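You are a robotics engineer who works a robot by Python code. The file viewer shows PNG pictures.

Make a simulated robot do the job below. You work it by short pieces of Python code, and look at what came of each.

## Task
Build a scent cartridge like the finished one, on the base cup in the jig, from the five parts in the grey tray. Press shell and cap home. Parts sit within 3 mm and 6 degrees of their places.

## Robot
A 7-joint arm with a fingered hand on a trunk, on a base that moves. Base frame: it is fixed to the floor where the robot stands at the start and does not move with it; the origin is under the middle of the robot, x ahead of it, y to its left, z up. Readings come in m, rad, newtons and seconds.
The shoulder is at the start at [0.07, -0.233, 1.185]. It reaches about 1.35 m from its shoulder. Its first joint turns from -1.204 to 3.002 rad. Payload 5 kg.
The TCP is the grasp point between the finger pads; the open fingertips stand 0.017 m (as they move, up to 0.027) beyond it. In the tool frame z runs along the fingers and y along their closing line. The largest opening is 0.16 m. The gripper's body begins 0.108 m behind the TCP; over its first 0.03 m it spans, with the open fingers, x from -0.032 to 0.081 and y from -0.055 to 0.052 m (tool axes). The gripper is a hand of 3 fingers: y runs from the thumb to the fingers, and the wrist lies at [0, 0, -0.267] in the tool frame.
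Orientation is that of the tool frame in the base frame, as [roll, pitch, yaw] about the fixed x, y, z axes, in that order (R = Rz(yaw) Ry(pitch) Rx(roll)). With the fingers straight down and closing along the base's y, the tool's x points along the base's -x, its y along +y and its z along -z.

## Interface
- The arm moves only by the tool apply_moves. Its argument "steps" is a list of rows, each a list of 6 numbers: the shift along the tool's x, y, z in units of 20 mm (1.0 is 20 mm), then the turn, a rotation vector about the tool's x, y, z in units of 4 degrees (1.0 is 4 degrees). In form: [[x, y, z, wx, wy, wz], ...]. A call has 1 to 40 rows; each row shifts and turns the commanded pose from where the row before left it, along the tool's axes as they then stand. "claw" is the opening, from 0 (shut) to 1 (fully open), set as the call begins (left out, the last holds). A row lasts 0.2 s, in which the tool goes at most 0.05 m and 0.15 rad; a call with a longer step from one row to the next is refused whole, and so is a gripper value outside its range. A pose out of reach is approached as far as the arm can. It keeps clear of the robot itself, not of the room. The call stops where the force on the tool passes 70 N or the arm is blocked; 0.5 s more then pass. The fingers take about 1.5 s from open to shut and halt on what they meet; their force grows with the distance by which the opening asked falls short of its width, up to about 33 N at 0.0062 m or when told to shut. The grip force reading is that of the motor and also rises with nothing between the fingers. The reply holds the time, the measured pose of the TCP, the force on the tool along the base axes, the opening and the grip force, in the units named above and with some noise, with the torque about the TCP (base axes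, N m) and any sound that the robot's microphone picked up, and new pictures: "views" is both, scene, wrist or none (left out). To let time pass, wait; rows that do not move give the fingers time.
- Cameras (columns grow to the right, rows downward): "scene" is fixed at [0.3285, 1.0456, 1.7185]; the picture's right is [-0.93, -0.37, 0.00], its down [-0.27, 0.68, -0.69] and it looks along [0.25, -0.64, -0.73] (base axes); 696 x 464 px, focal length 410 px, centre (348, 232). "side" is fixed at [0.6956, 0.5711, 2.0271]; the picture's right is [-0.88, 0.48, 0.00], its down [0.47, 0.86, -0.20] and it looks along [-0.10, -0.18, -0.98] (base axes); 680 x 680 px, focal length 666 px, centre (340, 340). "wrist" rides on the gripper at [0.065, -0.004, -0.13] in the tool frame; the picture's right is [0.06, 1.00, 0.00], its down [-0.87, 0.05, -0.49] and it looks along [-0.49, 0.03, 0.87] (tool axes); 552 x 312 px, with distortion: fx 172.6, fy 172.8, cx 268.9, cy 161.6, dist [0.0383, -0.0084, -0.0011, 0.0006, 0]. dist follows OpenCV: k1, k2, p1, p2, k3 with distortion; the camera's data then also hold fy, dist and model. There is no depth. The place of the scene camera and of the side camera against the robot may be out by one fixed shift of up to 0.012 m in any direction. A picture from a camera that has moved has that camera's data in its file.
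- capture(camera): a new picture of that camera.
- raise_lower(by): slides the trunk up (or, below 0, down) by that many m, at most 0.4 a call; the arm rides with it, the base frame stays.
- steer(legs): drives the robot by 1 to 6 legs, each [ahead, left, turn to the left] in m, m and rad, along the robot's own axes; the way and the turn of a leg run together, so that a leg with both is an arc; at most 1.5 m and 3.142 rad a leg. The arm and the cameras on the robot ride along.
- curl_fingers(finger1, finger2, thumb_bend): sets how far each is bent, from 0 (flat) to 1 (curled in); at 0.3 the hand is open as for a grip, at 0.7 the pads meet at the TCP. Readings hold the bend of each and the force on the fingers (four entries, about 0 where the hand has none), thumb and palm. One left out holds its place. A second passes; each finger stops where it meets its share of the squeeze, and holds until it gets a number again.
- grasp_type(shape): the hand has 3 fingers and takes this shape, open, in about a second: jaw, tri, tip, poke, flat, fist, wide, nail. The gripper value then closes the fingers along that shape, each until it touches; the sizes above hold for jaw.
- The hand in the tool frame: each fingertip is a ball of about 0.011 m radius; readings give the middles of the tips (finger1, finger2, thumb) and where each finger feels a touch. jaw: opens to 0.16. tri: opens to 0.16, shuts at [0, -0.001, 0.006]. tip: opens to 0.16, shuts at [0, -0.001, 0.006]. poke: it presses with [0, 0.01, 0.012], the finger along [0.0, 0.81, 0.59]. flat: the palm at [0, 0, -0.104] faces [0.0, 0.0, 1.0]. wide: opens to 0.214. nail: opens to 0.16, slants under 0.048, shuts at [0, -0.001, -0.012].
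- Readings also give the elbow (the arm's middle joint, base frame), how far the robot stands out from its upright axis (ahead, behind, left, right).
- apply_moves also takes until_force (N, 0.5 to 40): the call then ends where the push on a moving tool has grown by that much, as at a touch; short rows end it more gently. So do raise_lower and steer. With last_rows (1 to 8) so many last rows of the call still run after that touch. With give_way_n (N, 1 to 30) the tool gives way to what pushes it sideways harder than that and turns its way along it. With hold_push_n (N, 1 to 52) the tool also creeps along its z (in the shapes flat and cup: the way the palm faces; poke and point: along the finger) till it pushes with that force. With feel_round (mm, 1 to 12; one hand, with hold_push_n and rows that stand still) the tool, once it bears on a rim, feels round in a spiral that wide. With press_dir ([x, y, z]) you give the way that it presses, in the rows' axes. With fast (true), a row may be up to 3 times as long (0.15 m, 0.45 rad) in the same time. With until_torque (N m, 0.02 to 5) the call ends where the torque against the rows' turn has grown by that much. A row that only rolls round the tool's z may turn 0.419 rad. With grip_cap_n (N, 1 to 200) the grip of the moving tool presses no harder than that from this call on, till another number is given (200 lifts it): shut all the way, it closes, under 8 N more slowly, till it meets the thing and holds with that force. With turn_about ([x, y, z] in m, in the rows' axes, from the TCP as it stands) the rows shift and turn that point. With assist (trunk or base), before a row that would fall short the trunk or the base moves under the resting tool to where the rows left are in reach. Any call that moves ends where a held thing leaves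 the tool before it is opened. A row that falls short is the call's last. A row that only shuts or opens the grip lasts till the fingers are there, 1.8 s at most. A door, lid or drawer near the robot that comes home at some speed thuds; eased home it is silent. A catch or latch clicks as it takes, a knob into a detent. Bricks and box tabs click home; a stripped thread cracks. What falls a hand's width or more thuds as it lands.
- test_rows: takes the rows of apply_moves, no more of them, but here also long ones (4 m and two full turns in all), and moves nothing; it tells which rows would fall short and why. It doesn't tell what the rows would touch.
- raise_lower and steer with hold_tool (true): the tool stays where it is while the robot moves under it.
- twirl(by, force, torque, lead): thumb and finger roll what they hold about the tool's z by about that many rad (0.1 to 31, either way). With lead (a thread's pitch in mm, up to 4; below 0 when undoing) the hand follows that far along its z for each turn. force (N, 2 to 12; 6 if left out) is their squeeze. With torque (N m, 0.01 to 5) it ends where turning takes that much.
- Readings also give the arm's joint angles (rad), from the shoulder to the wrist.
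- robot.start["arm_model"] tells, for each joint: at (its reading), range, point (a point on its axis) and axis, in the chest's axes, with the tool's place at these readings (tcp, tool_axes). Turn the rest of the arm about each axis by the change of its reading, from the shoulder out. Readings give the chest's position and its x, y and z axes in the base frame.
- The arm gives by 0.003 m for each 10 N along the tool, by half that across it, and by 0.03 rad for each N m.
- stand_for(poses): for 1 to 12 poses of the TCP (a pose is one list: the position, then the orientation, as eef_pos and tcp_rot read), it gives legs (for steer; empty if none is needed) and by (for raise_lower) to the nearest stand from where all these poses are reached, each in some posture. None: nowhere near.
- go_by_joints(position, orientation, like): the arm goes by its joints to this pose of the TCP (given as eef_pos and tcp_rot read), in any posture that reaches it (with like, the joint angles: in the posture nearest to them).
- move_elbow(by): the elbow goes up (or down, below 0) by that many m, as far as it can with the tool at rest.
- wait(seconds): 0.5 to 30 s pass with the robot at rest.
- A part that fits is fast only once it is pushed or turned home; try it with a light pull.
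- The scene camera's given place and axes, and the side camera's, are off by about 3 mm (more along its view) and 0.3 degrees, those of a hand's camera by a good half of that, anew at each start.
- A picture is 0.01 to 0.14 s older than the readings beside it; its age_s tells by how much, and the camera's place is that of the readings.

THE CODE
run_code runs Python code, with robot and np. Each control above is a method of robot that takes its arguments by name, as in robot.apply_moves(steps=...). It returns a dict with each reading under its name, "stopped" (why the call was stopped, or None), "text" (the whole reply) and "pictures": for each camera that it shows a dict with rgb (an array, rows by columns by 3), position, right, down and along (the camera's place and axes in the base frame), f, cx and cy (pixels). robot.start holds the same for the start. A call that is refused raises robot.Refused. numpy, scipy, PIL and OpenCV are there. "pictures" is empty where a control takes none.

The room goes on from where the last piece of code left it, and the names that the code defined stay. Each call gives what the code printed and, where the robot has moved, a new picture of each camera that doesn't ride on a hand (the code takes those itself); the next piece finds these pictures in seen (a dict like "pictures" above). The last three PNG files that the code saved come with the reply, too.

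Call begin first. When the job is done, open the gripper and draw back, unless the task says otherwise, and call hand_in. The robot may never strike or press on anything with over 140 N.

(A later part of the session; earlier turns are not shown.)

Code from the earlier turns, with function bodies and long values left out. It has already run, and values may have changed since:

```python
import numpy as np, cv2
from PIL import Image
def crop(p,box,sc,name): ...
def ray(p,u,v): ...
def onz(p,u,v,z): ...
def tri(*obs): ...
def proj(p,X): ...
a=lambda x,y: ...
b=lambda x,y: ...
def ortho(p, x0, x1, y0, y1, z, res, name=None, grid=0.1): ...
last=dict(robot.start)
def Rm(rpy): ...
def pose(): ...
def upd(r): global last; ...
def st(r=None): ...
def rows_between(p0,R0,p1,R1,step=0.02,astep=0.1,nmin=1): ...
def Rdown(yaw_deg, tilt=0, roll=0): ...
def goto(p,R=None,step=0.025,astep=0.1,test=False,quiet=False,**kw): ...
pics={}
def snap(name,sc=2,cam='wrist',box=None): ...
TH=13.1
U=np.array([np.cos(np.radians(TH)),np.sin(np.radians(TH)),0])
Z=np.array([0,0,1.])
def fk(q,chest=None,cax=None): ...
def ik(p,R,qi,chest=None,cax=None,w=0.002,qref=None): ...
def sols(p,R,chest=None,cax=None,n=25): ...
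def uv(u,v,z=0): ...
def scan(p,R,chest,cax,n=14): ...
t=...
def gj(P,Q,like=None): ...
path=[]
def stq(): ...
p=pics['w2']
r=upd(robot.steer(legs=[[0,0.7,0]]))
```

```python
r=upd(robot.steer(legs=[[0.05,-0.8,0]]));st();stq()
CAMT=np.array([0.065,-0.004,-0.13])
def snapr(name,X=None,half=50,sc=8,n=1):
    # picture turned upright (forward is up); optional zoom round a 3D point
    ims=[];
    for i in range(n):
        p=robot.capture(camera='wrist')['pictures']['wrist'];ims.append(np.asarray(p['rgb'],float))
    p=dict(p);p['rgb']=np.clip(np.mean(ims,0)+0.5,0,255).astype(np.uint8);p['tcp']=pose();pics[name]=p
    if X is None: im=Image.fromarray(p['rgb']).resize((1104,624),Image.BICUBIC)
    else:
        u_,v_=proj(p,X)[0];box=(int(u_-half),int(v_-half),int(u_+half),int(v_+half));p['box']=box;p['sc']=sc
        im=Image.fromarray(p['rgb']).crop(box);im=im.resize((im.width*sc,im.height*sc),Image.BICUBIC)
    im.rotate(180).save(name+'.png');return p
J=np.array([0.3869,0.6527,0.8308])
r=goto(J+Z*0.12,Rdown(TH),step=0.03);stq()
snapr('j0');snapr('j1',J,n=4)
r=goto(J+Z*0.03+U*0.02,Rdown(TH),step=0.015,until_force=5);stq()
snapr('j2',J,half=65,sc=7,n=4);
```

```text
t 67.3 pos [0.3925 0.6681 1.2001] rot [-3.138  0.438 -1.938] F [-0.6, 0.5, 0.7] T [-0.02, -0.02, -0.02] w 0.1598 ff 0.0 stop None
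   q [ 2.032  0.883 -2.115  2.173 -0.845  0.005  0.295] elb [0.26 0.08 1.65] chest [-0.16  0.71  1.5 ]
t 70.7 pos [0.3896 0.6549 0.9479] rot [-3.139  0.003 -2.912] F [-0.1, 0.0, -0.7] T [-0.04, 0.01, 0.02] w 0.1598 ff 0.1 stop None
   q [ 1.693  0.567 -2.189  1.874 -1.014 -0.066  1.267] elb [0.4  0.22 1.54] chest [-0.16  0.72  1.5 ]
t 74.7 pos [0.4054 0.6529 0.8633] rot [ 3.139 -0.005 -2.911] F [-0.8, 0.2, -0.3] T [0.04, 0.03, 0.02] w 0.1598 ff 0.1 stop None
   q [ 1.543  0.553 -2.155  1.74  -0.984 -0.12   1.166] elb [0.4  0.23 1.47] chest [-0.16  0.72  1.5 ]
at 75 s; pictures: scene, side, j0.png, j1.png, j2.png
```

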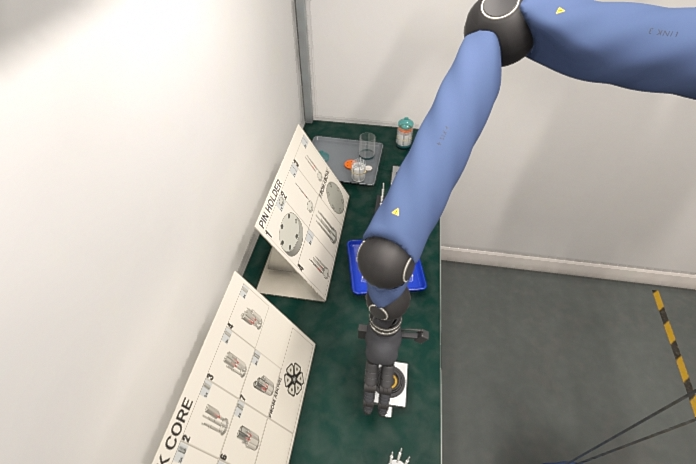

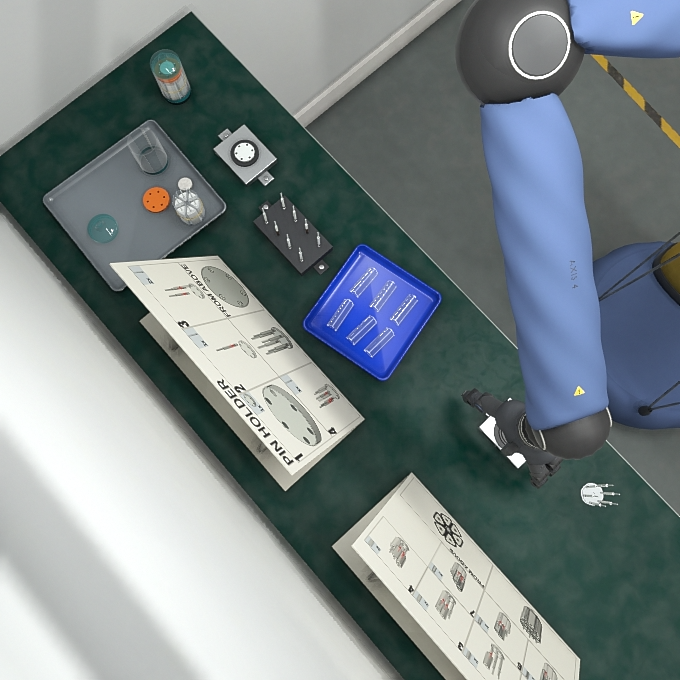

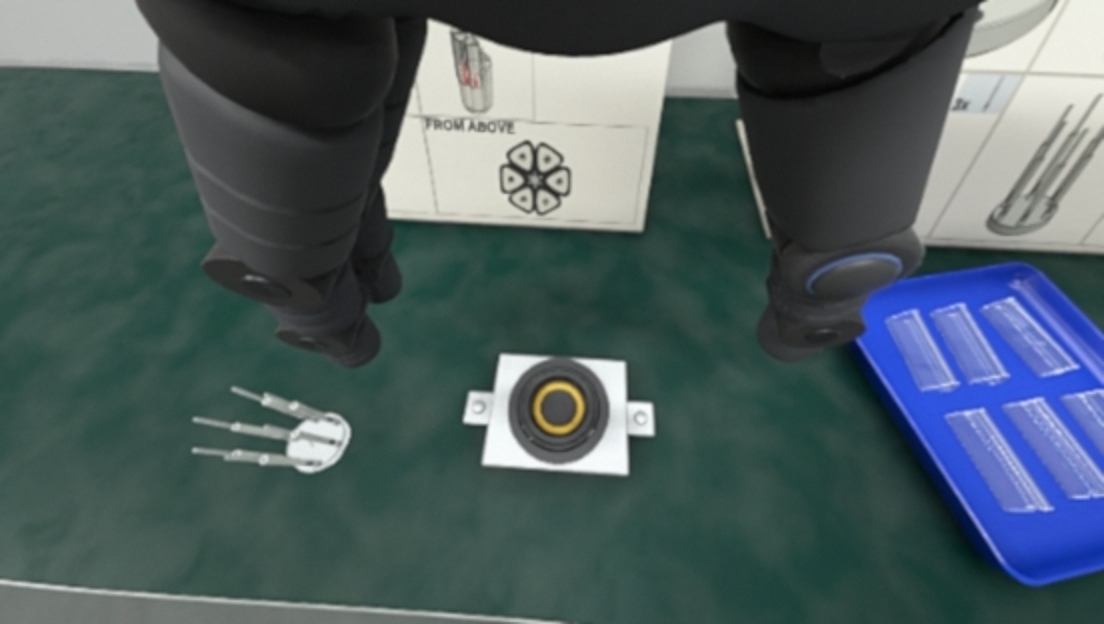

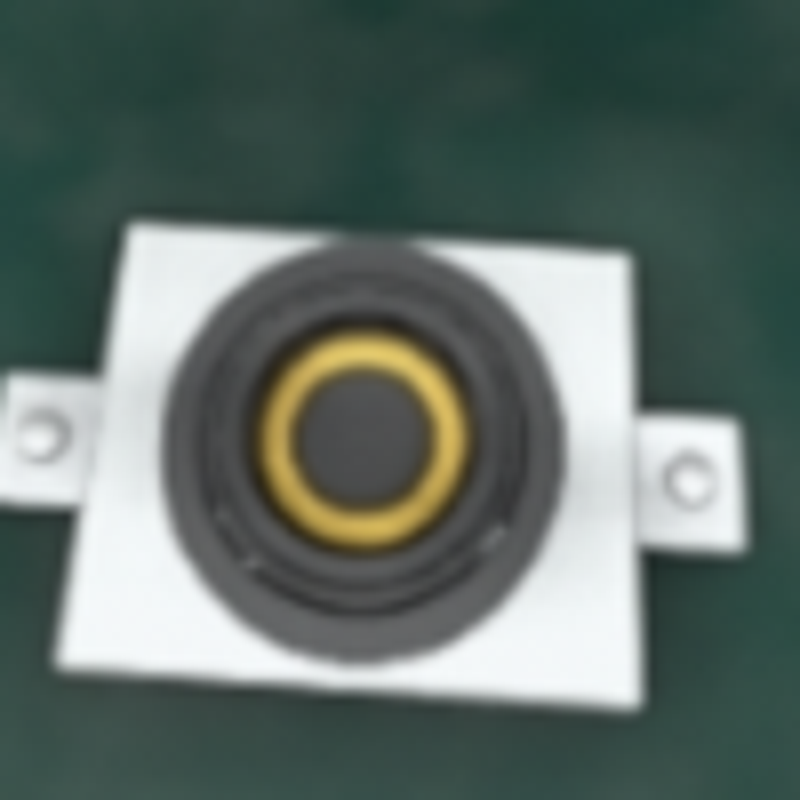

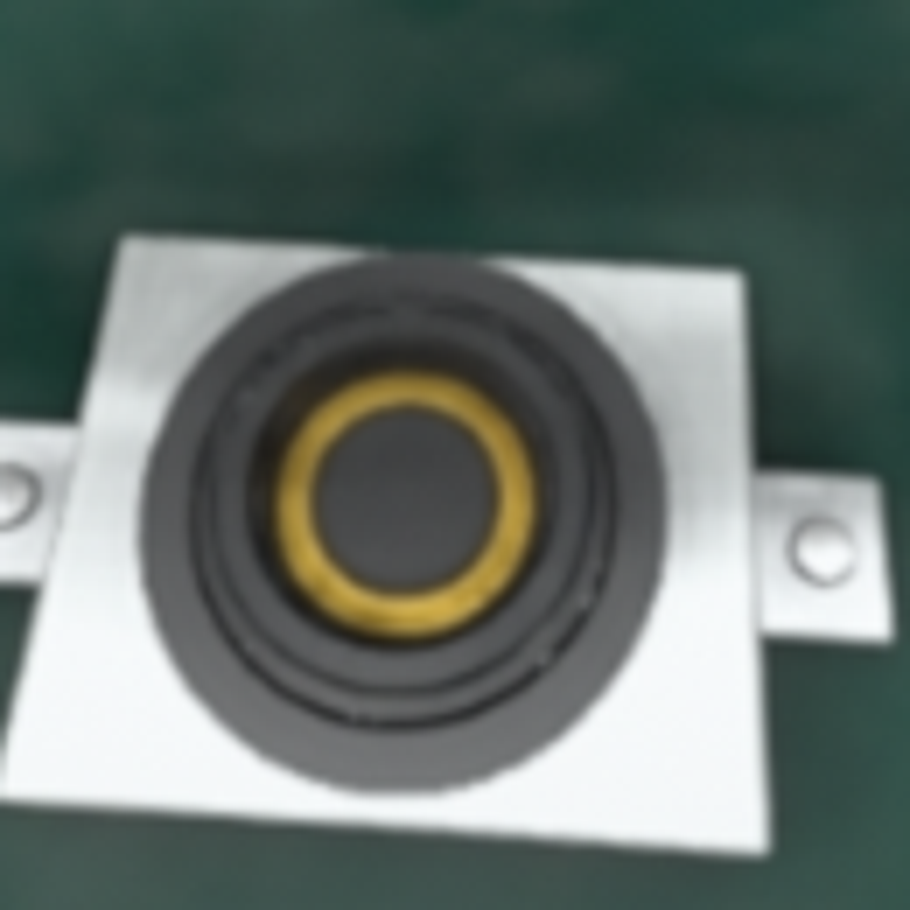

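```python
def camgo(c,R,**kw): return goto(np.array(c)-R@CAMT,R,**kw)
r=goto(J+Z*0.12,Rdown(TH),step=0.03)
R=Rdown(TH,45)
print(camgo(J-U*0.11+Z*0.09,R,test=True))
camgo(J-U*0.13+Z*0.12,R);stq()
camgo(J-U*0.10+Z*0.075,R,until_force=5);stq()
snapr('j3',J,half=70,sc=7,n=4)
R=Rdown(TH,70)
camgo(J-U*0.12+Z*0.075,R);stq()
camgo(J-U*0.10+Z*0.025,R,until_force=5);stq()
snapr('j4',J,half=80,sc=7,n=4);snapr('j5');
```

```text
t 76.4 pos [0.3863 0.6542 0.9488] rot [ 3.139 -0.005 -2.911] F [-0.6, 0.2, -0.2] T [0.01, -0.02, 0.0] w 0.1598 ff 0.0 stop None
every row is in reach
fingertips at the last pose, as now bent (base frame): [[0.387, 0.75, 0.861], [0.408, 0.755, 0.883], [0.437, 0.575, 0.873]]
t 78.6 pos [0.3927 0.6588 0.9055] rot [-3.139  0.789 -2.916] F [0.5, 0.5, -0.2] T [0.0, 0.01, -0.04] w 0.1598 ff 0.1 stop None
   q [ 1.422  0.7   -2.231  2.114 -0.435 -1.199  0.906] elb [0.35 0.16 1.41] chest [-0.16  0.72  1.5 ]
t 81.2 pos [0.4229 0.665  0.8607] rot [ 3.142  0.786 -2.907] F [0.0, 0.3, 0.7] T [-0.02, 0.02, 0.0] w 0.1598 ff 0.0 stop None
   q [ 1.344  0.702 -2.217  1.997 -0.215 -1.134  0.675] elb [0.34 0.15 1.38] chest [-0.16  0.71  1.5 ]
t 83.6 pos [0.4112 0.6616 0.9189] rot [ 3.135  1.215 -2.926] F [0.0, 0.1, 0.1] T [0.01, 0.01, 0.0] w 0.1598 ff 0.0 stop None
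   q [ 0.876  0.702 -2.039  1.979  1.468 -0.963 -0.997] elb [0.24 0.16 1.2 ] chest [-0.16  0.71  1.5 ]
t 86.0 pos [0.4289 0.67   0.8758] rot [-3.132  1.225 -2.902] F [0.0, -0.4, 0.9] T [0.01, -0.03, -0.03] w 0.1598 ff 0.0 stop None
   q [ 0.723  0.71  -1.841  1.871  1.265 -0.866 -0.911] elb [0.2  0.15 1.16] chest [-0.16  0.71  1.5 ]
at 86 s; pictures: scene, side, j3.png, j4.png, j5.png
```

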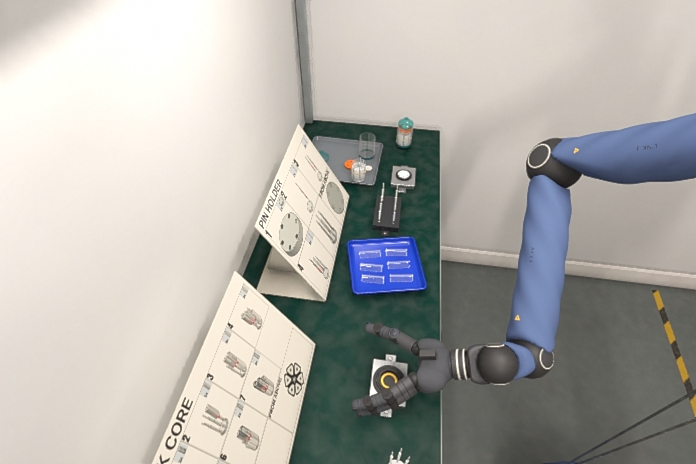

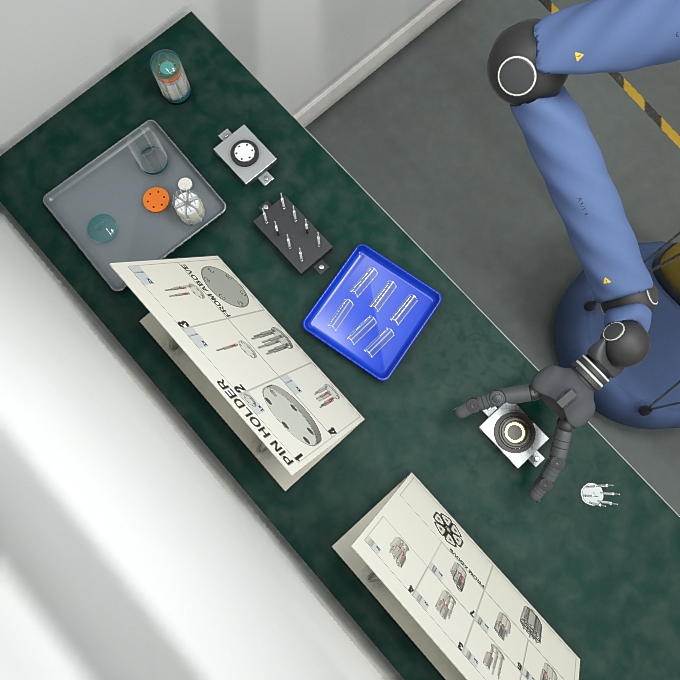

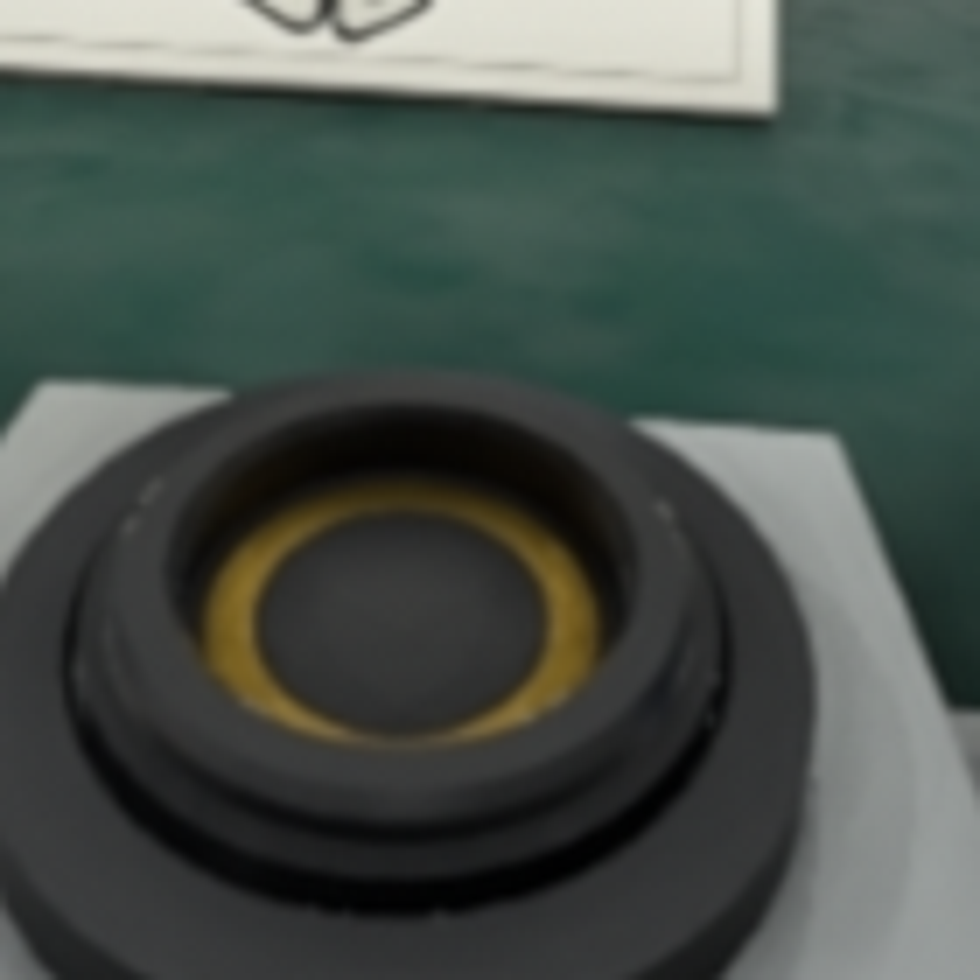

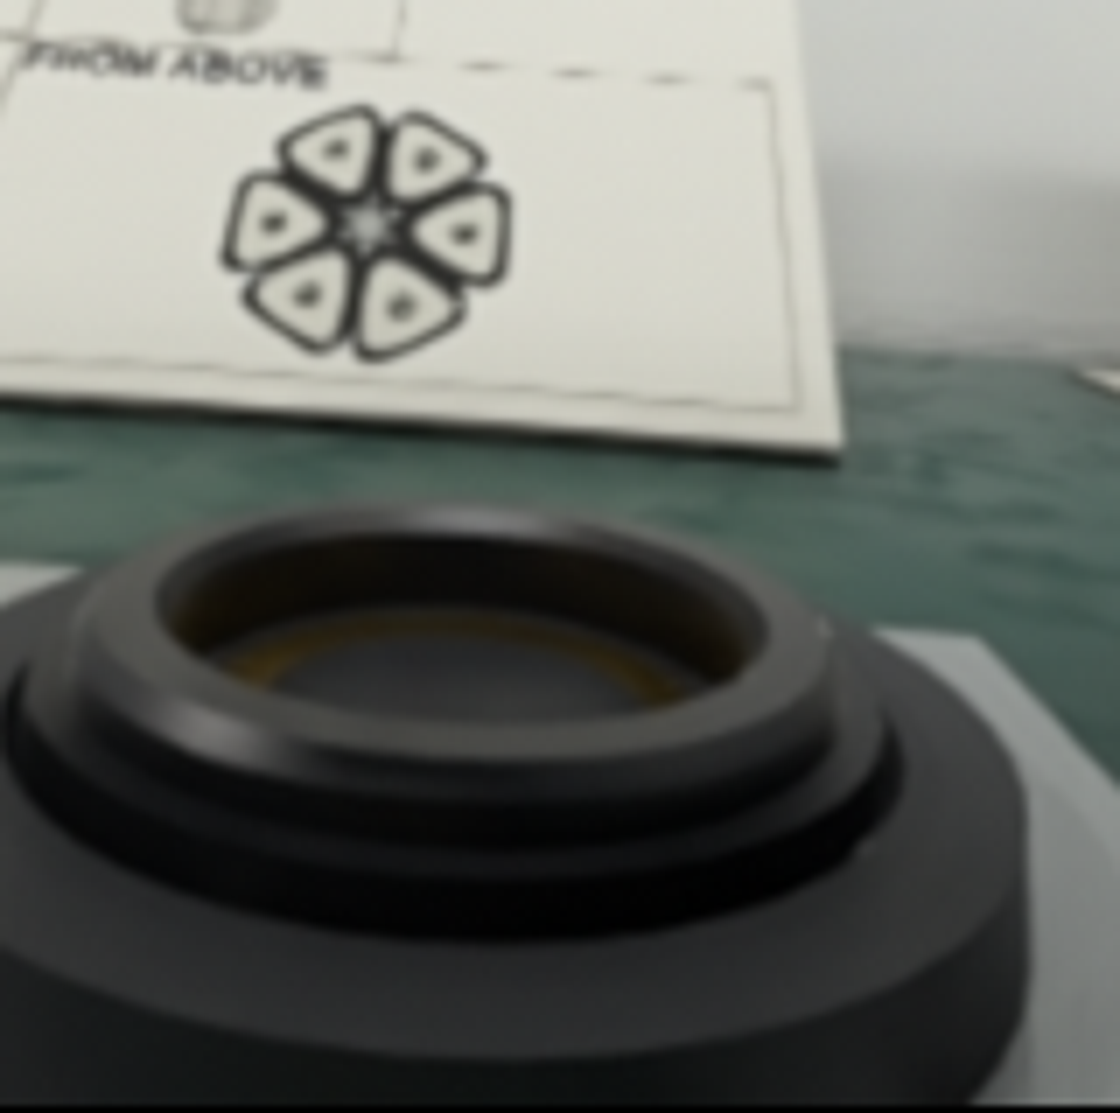

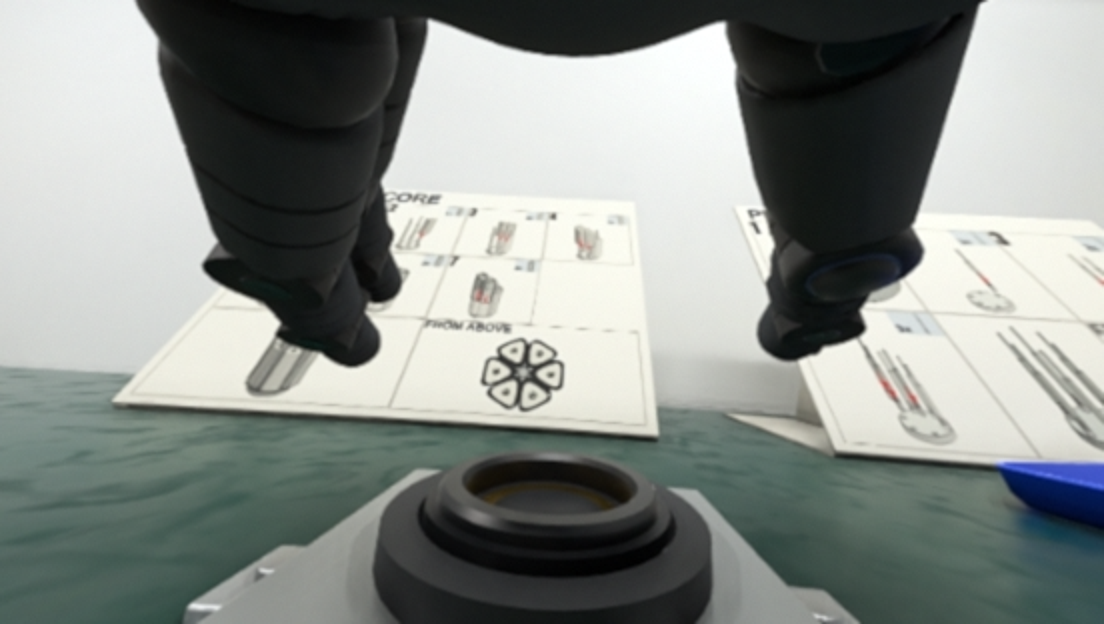

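```python
camgo(J-U*0.13+Z*0.14,Rdown(TH,70));stq()
camgo(J-U*0.13+Z*0.16,Rdown(TH,45));stq()
goto(J+Z*0.22,Rdown(TH));stq()
```

```text
t 87.6 pos [0.3985 0.6575 0.9872] rot [ 3.139  1.226 -2.914] F [-0.5, -1.0, 0.7] T [0.01, 0.01, -0.01] w 0.1598 ff 0.0 stop None
   q [ 0.506  0.775 -1.482  2.14   1.265 -0.874 -1.257] elb [0.12 0.13 1.13] chest [-0.16  0.71  1.5 ]
t 89.9 pos [0.3928 0.6579 0.9441] rot [-3.14   0.788 -2.912] F [0.2, -0.4, 0.7] T [0.0, -0.03, -0.01] w 0.1598 ff 0.0 stop None
   q [ 0.258  0.735 -0.805  2.171 -0.117 -1.3   -0.426] elb [0.04 0.13 1.08] chest [-0.16  0.71  1.5 ]
t 96.5 pos [0.3866 0.6518 1.0519] rot [ 3.137 -0.006 -2.911] F [-0.5, 0.3, 1.0] T [0.02, 0.02, 0.0] w 0.1598 ff 0.0 stop None
   q [ 1.703  0.661 -1.957  1.955 -1.25  -0.012  1.278] elb [0.37 0.17 1.55] chest [-0.16  0.71  1.5 ]
at 96 s; pictures: scene, side
```

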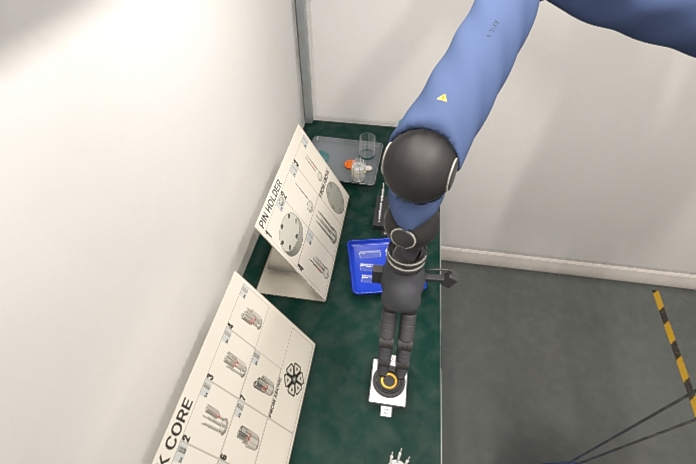

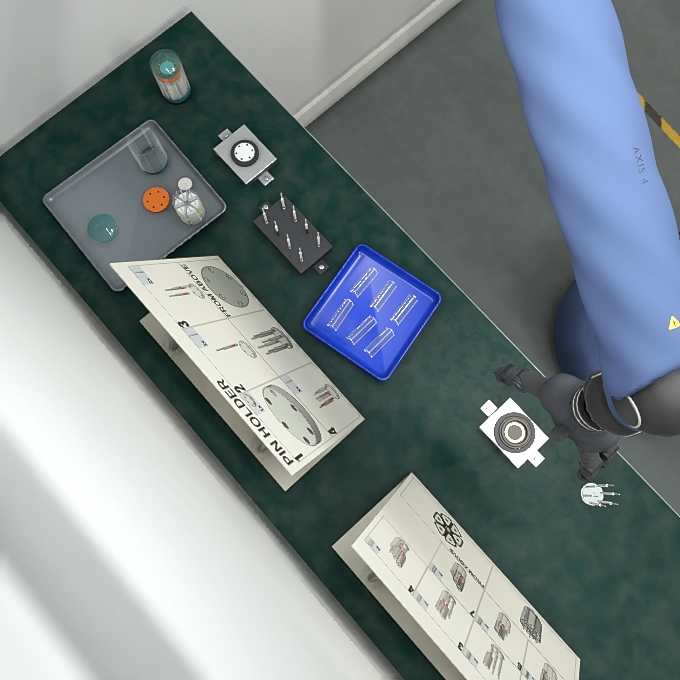

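```python
def drive_to(u,v,hd=TH,**kw):
    x,y,h=last['robot x, y, heading'];d=uv(u,v)[:2]-[x,y]
    a=d@[np.cos(h),np.sin(h)];l=d@[-np.sin(h),np.cos(h)];dh=np.radians(hd)-h
    legs=[[float(a),float(l),0.0]]
    if abs(dh)>0.03: legs.append([0,0,float(dh)])
    r=upd(robot.steer(legs=legs,**kw));st();stq();return r
goto(uv(0.48,0.3,1.12),Rdown(TH),step=0.04);stq()
drive_to(-0.06,0.45)
goto(uv(0.66,-0.2,1.05),Rdown(TH),step=0.04);stq()
snapr('t0');snapr('t1',np.array([0.75,-0.07,0.82]),half=100,sc=5,n=4);
```

```text
t 99.0 pos [0.3985 0.4012 1.12  ] rot [-3.138  0.002 -2.92 ] F [0.9, -0.2, 0.6] T [0.02, -0.01, 0.01] w 0.1598 ff 0.1 stop None
   q [ 1.957  1.082 -2.11   2.044 -1.323  0.061  0.935] elb [0.18 0.01 1.59] chest [-0.16  0.71  1.5 ]
t 101.7 pos [0.5656 0.1694 1.1214] rot [-3.136  0.001 -2.911] F [1.0, 0.4, -0.1] T [0.02, -0.01, 0.03] w 0.1598 ff 0.0 stop None
   q [ 1.957  1.08  -2.108  2.046 -1.323  0.061  0.937] elb [ 0.3  -0.26  1.59] chest [-0.05  0.45  1.5 ]
t 103.6 pos [ 0.6919 -0.0471  1.0461] rot [-3.141 -0.003 -2.913] F [0.8, -0.2, 0.4] T [-0.01, 0.02, -0.01] w 0.1598 ff 0.2 stop None
   q [ 1.862  1.176 -2.18   1.557 -1.234  0.108  0.38 ] elb [ 0.27 -0.28  1.55] chest [-0.05  0.44  1.5 ]
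at 104 s; pictures: scene, side, t0.png, t1.png
```

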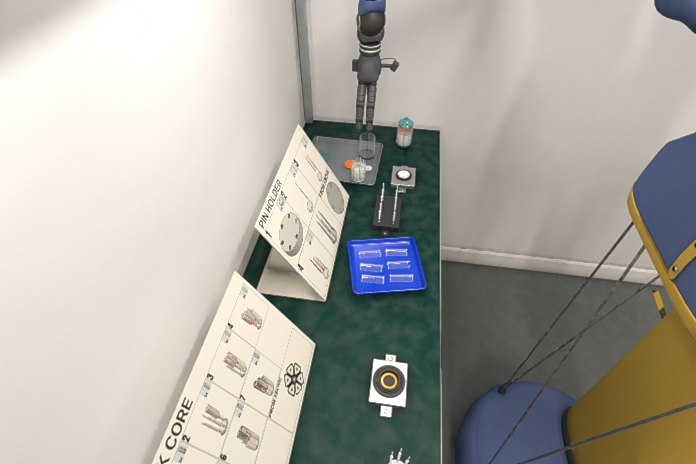

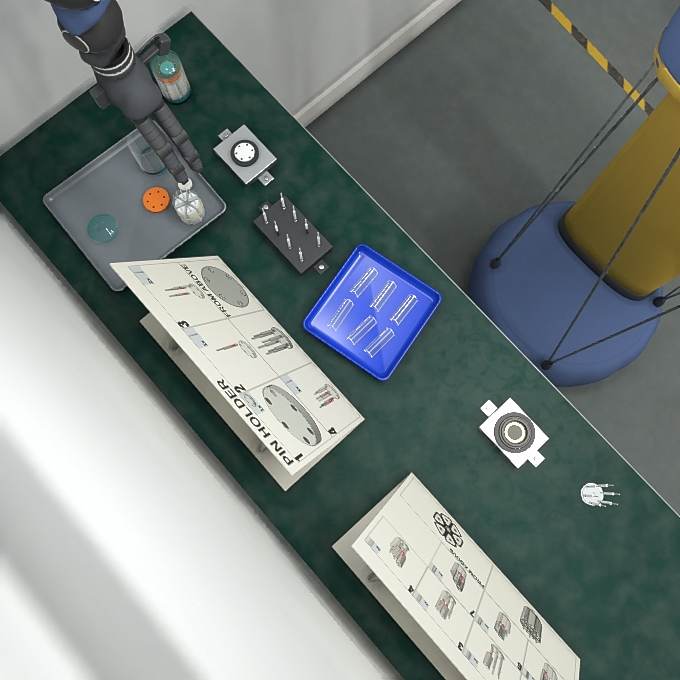

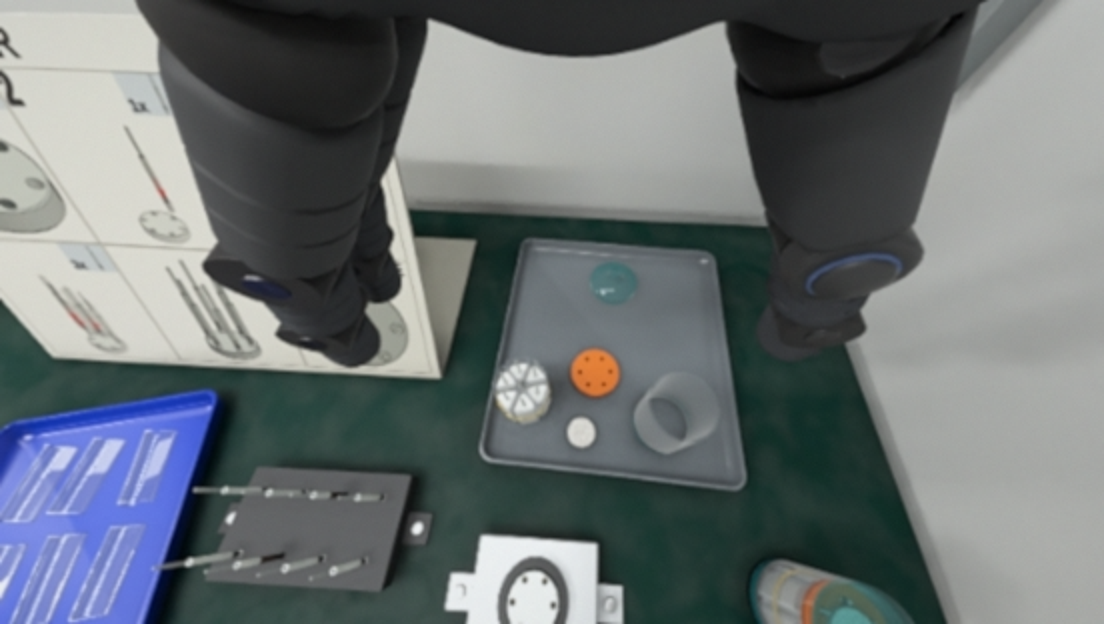

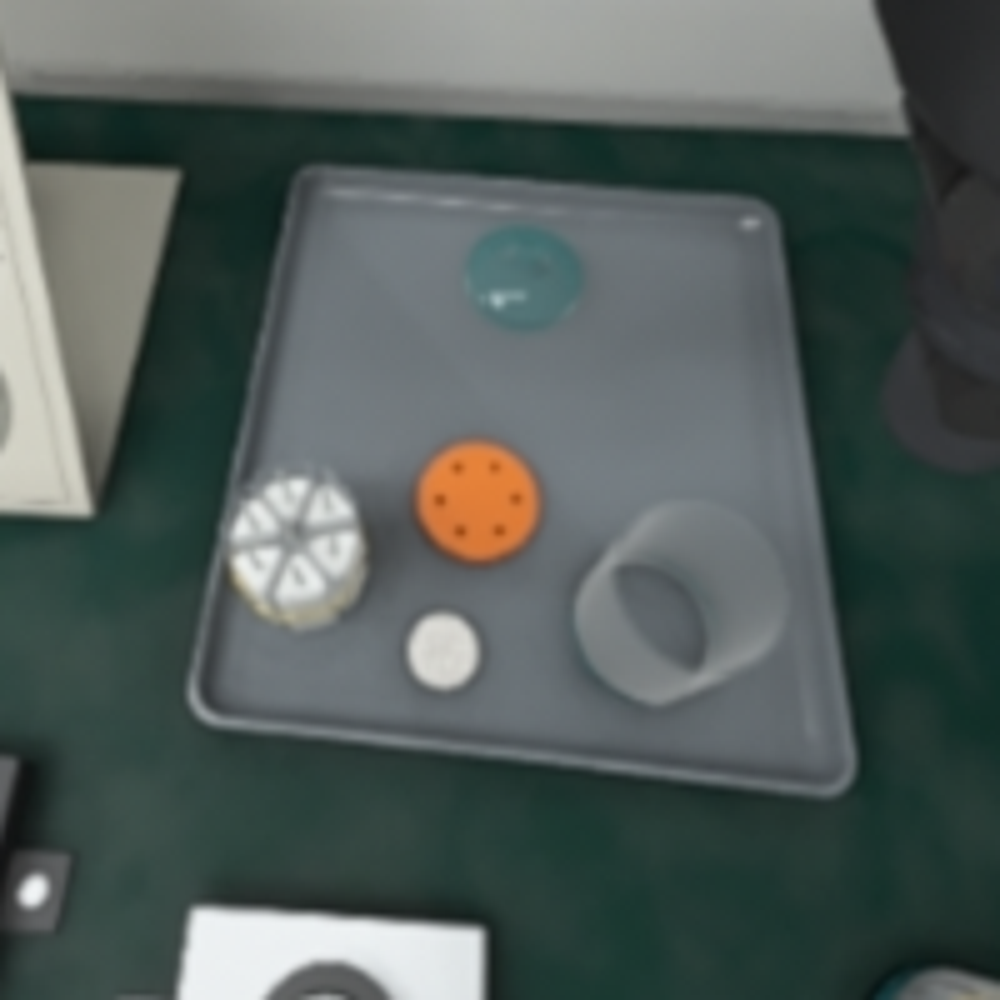

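```python
F=np.array([0.6142,-0.2484,0.803])
def dirv(yaw): return np.array([np.cos(np.radians(yaw)),np.sin(np.radians(yaw)),0])
yw=TH-20
camgo(F-dirv(yw)*0.04+Z*0.29,Rdown(yw));stq()
snapr('f0',F+Z*0.08,half=60,sc=8,n=4)
R=Rdown(yw,45)
print(camgo(F-dirv(yw)*0.17+Z*0.2,R,test=True))
camgo(F-dirv(yw)*0.19+Z*0.25,R);stq()
camgo(F-dirv(yw)*0.17+Z*0.15,R,until_force=4);stq()
snapr('f1',F+Z*0.065,half=75,sc=7,n=4);snapr('f1b');
```

```text
t 106.5 pos [ 0.6394 -0.2487  0.965 ] rot [3.136 0.    3.022] F [0.7, 0.2, 0.5] T [0.01, -0.03, -0.01] w 0.1598 ff 0.0 stop None
   q [ 1.731  1.361 -2.164  1.361 -1.145  0.117  0.38 ] elb [ 0.17 -0.32  1.5 ] chest [-0.05  0.44  1.5 ]
every row is in reach
fingertips at the last pose, as now bent (base frame): [[0.586, -0.148, 0.941], [0.607, -0.151, 0.963], [0.574, -0.33, 0.953]]
t 108.7 pos [ 0.5615 -0.2334  1.0069] rot [-3.139  0.788  3.016] F [-0.1, -0.6, -0.5] T [0.0, 0.04, 0.01] w 0.1598 ff 0.1 stop None
   q [ 1.78   1.936 -2.25   1.977 -0.326 -0.456  0.079] elb [-0.14 -0.32  1.44] chest [-0.06  0.44  1.5 ]
t 113.2 pos [ 0.5837 -0.2414  0.9068] rot [3.14  0.791 3.022] F [0.3, -0.8, -0.6] T [-0.01, -0.02, -0.01] w 0.1598 ff 0.1 stop None
   q [ 1.442  1.686 -2.286  1.81   0.051 -0.405  0.169] elb [-0.02 -0.34  1.48] chest [-0.05  0.44  1.5 ]
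at 113 s; pictures: scene, side, f0.png, f1.png, f1b.png
```

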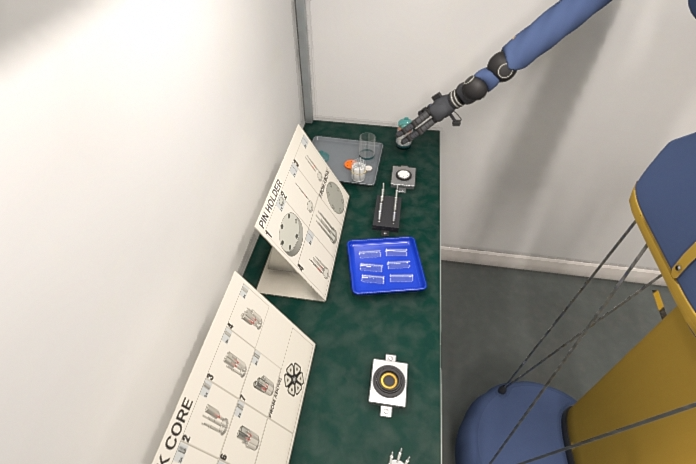

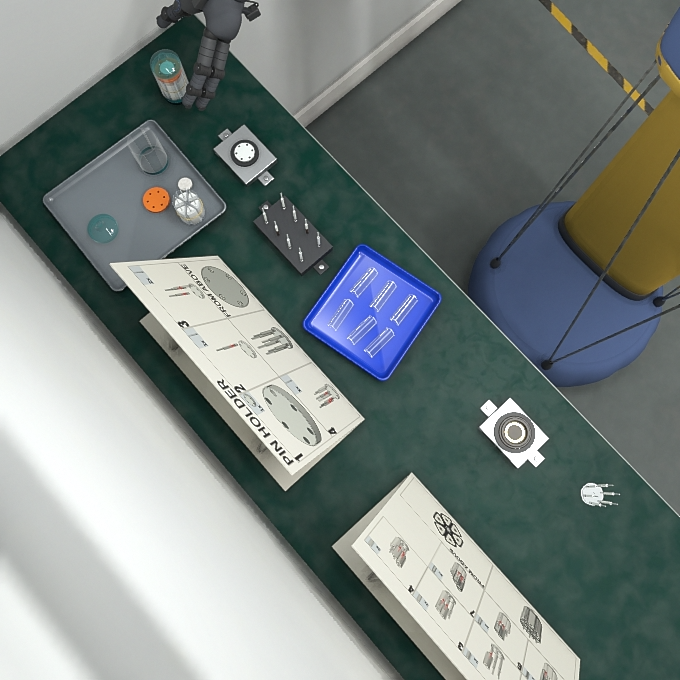

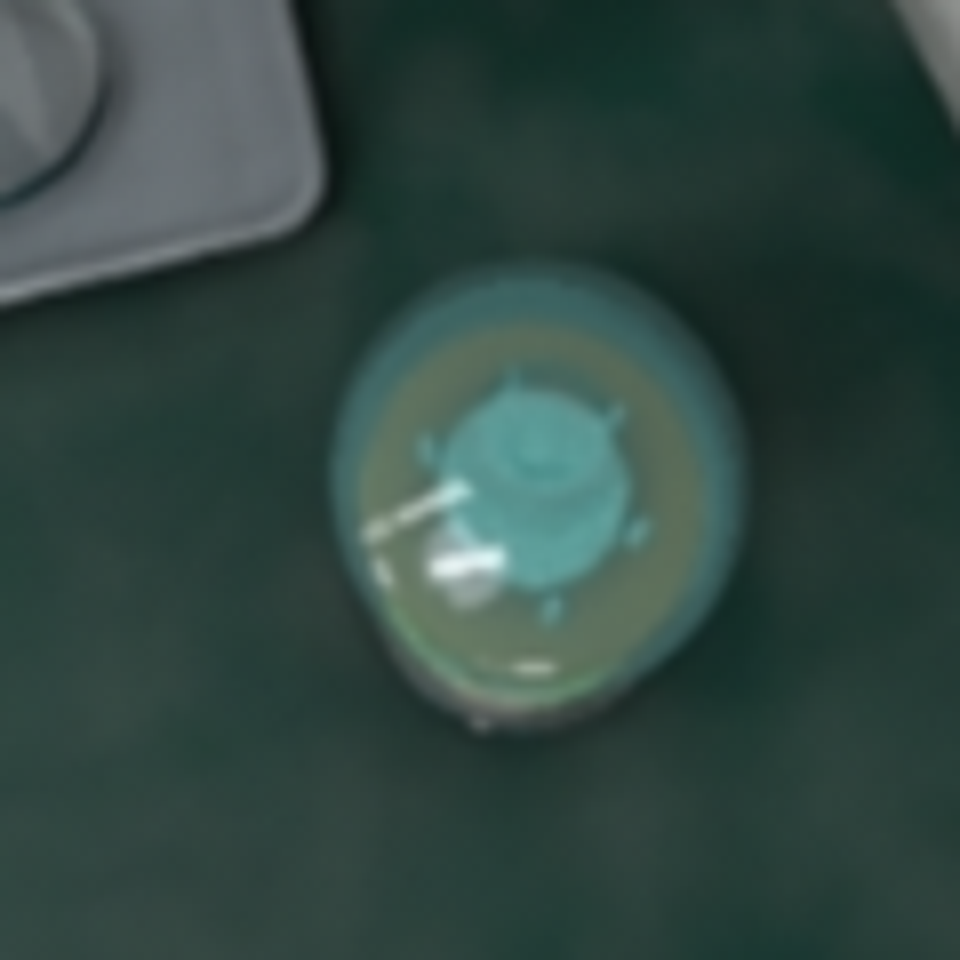

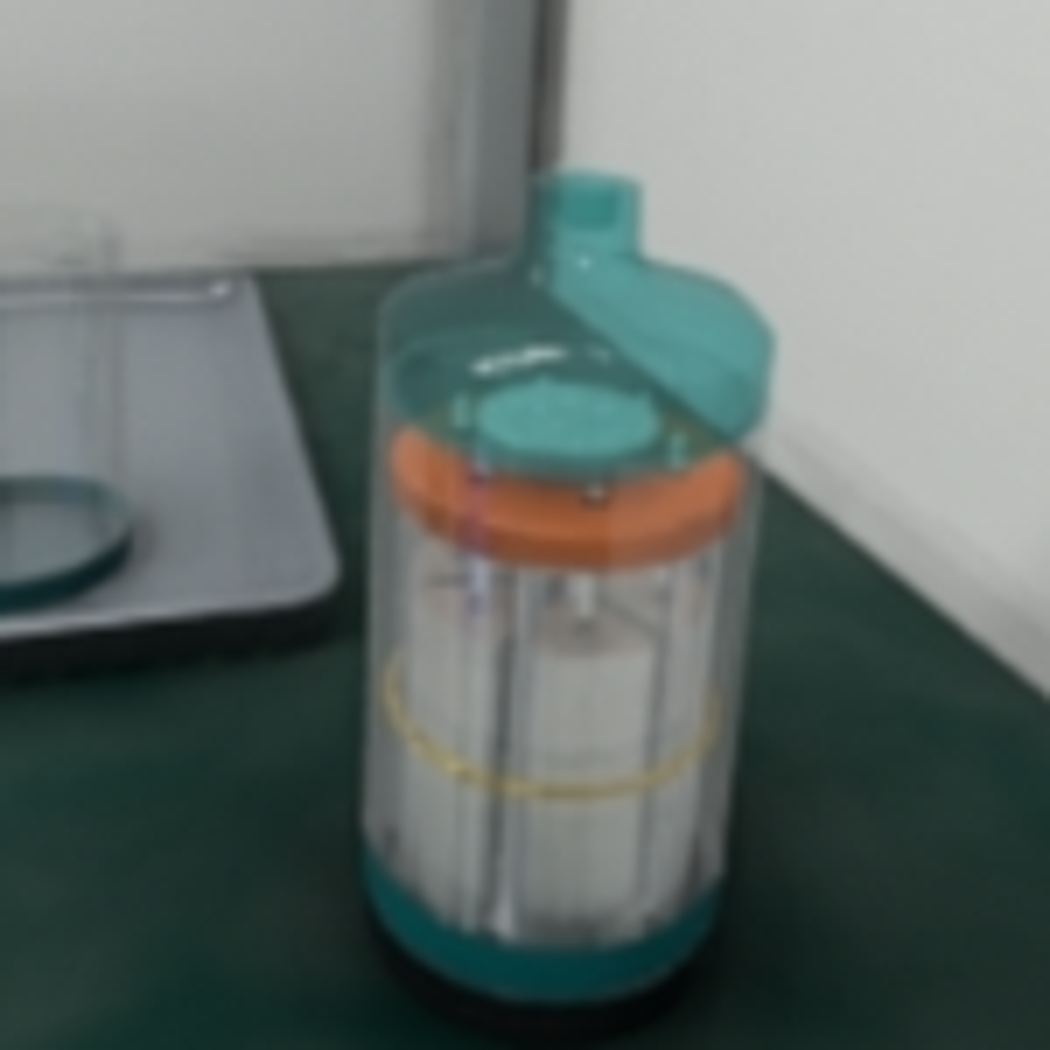

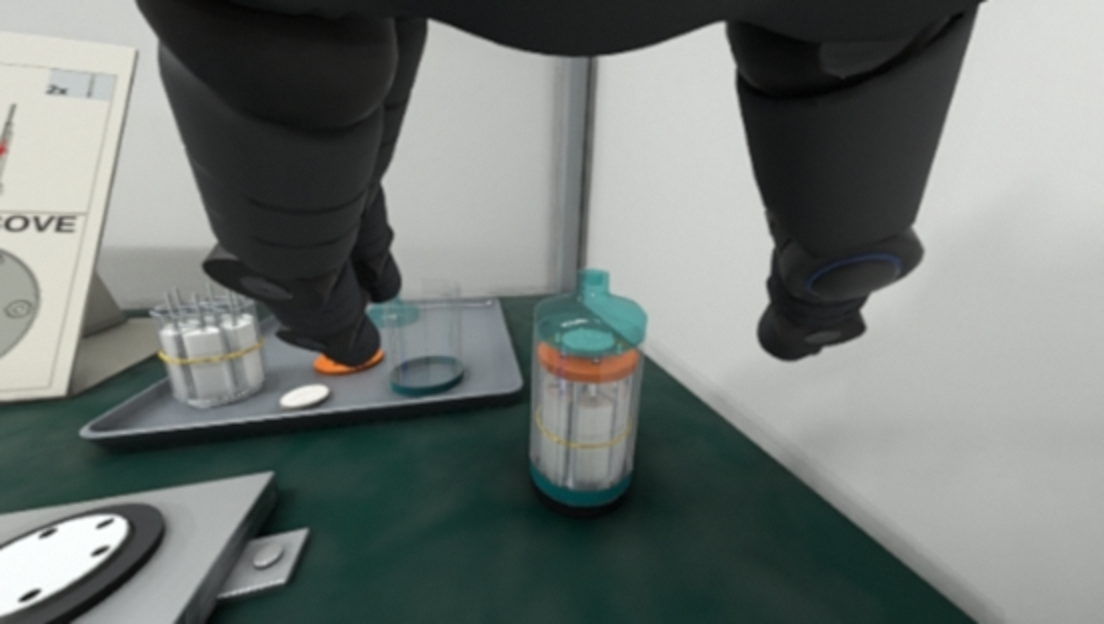

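```python
yw=TH-12
R=Rdown(yw,58)
lat=np.cross(Z,dirv(yw))
camgo(F-dirv(yw)*0.18+Z*0.10+lat*0.005,R,claw=0.88);stq()
snapr('f2',F+Z*0.06,half=75,sc=7,n=4)
camgo(F-dirv(yw)*0.125+Z*0.09+lat*0.005,R,until_force=3);stq()
snapr('f3',F+Z*0.06,half=100,sc=6,n=6);snapr('f3b');
```

```text
t 114.3 pos [ 0.579  -0.2408  0.8897] rot [-3.138  1.006 -3.117] F [0.1, -0.1, 0.0] T [-0.02, 0.0, -0.01] w 0.142 ff 0.8 stop None
   q [ 1.288  1.595 -2.421  1.714  0.581 -0.288  0.026] elb [ 0.02 -0.34  1.47] chest [-0.06  0.44  1.5 ]
t 116.9 pos [ 0.6326 -0.2384  0.878 ] rot [ 3.135  1.014 -3.126] F [0.2, -0.4, 0.1] T [0.01, -0.03, 0.0] w 0.1386 ff 0.1 stop None
   q [ 1.25   1.515 -2.363  1.623  0.555 -0.288  0.099] elb [ 0.07 -0.34  1.45] chest [-0.06  0.44  1.5 ]
at 117 s; pictures: scene, side, f2.png, f3.png, f3b.png
```

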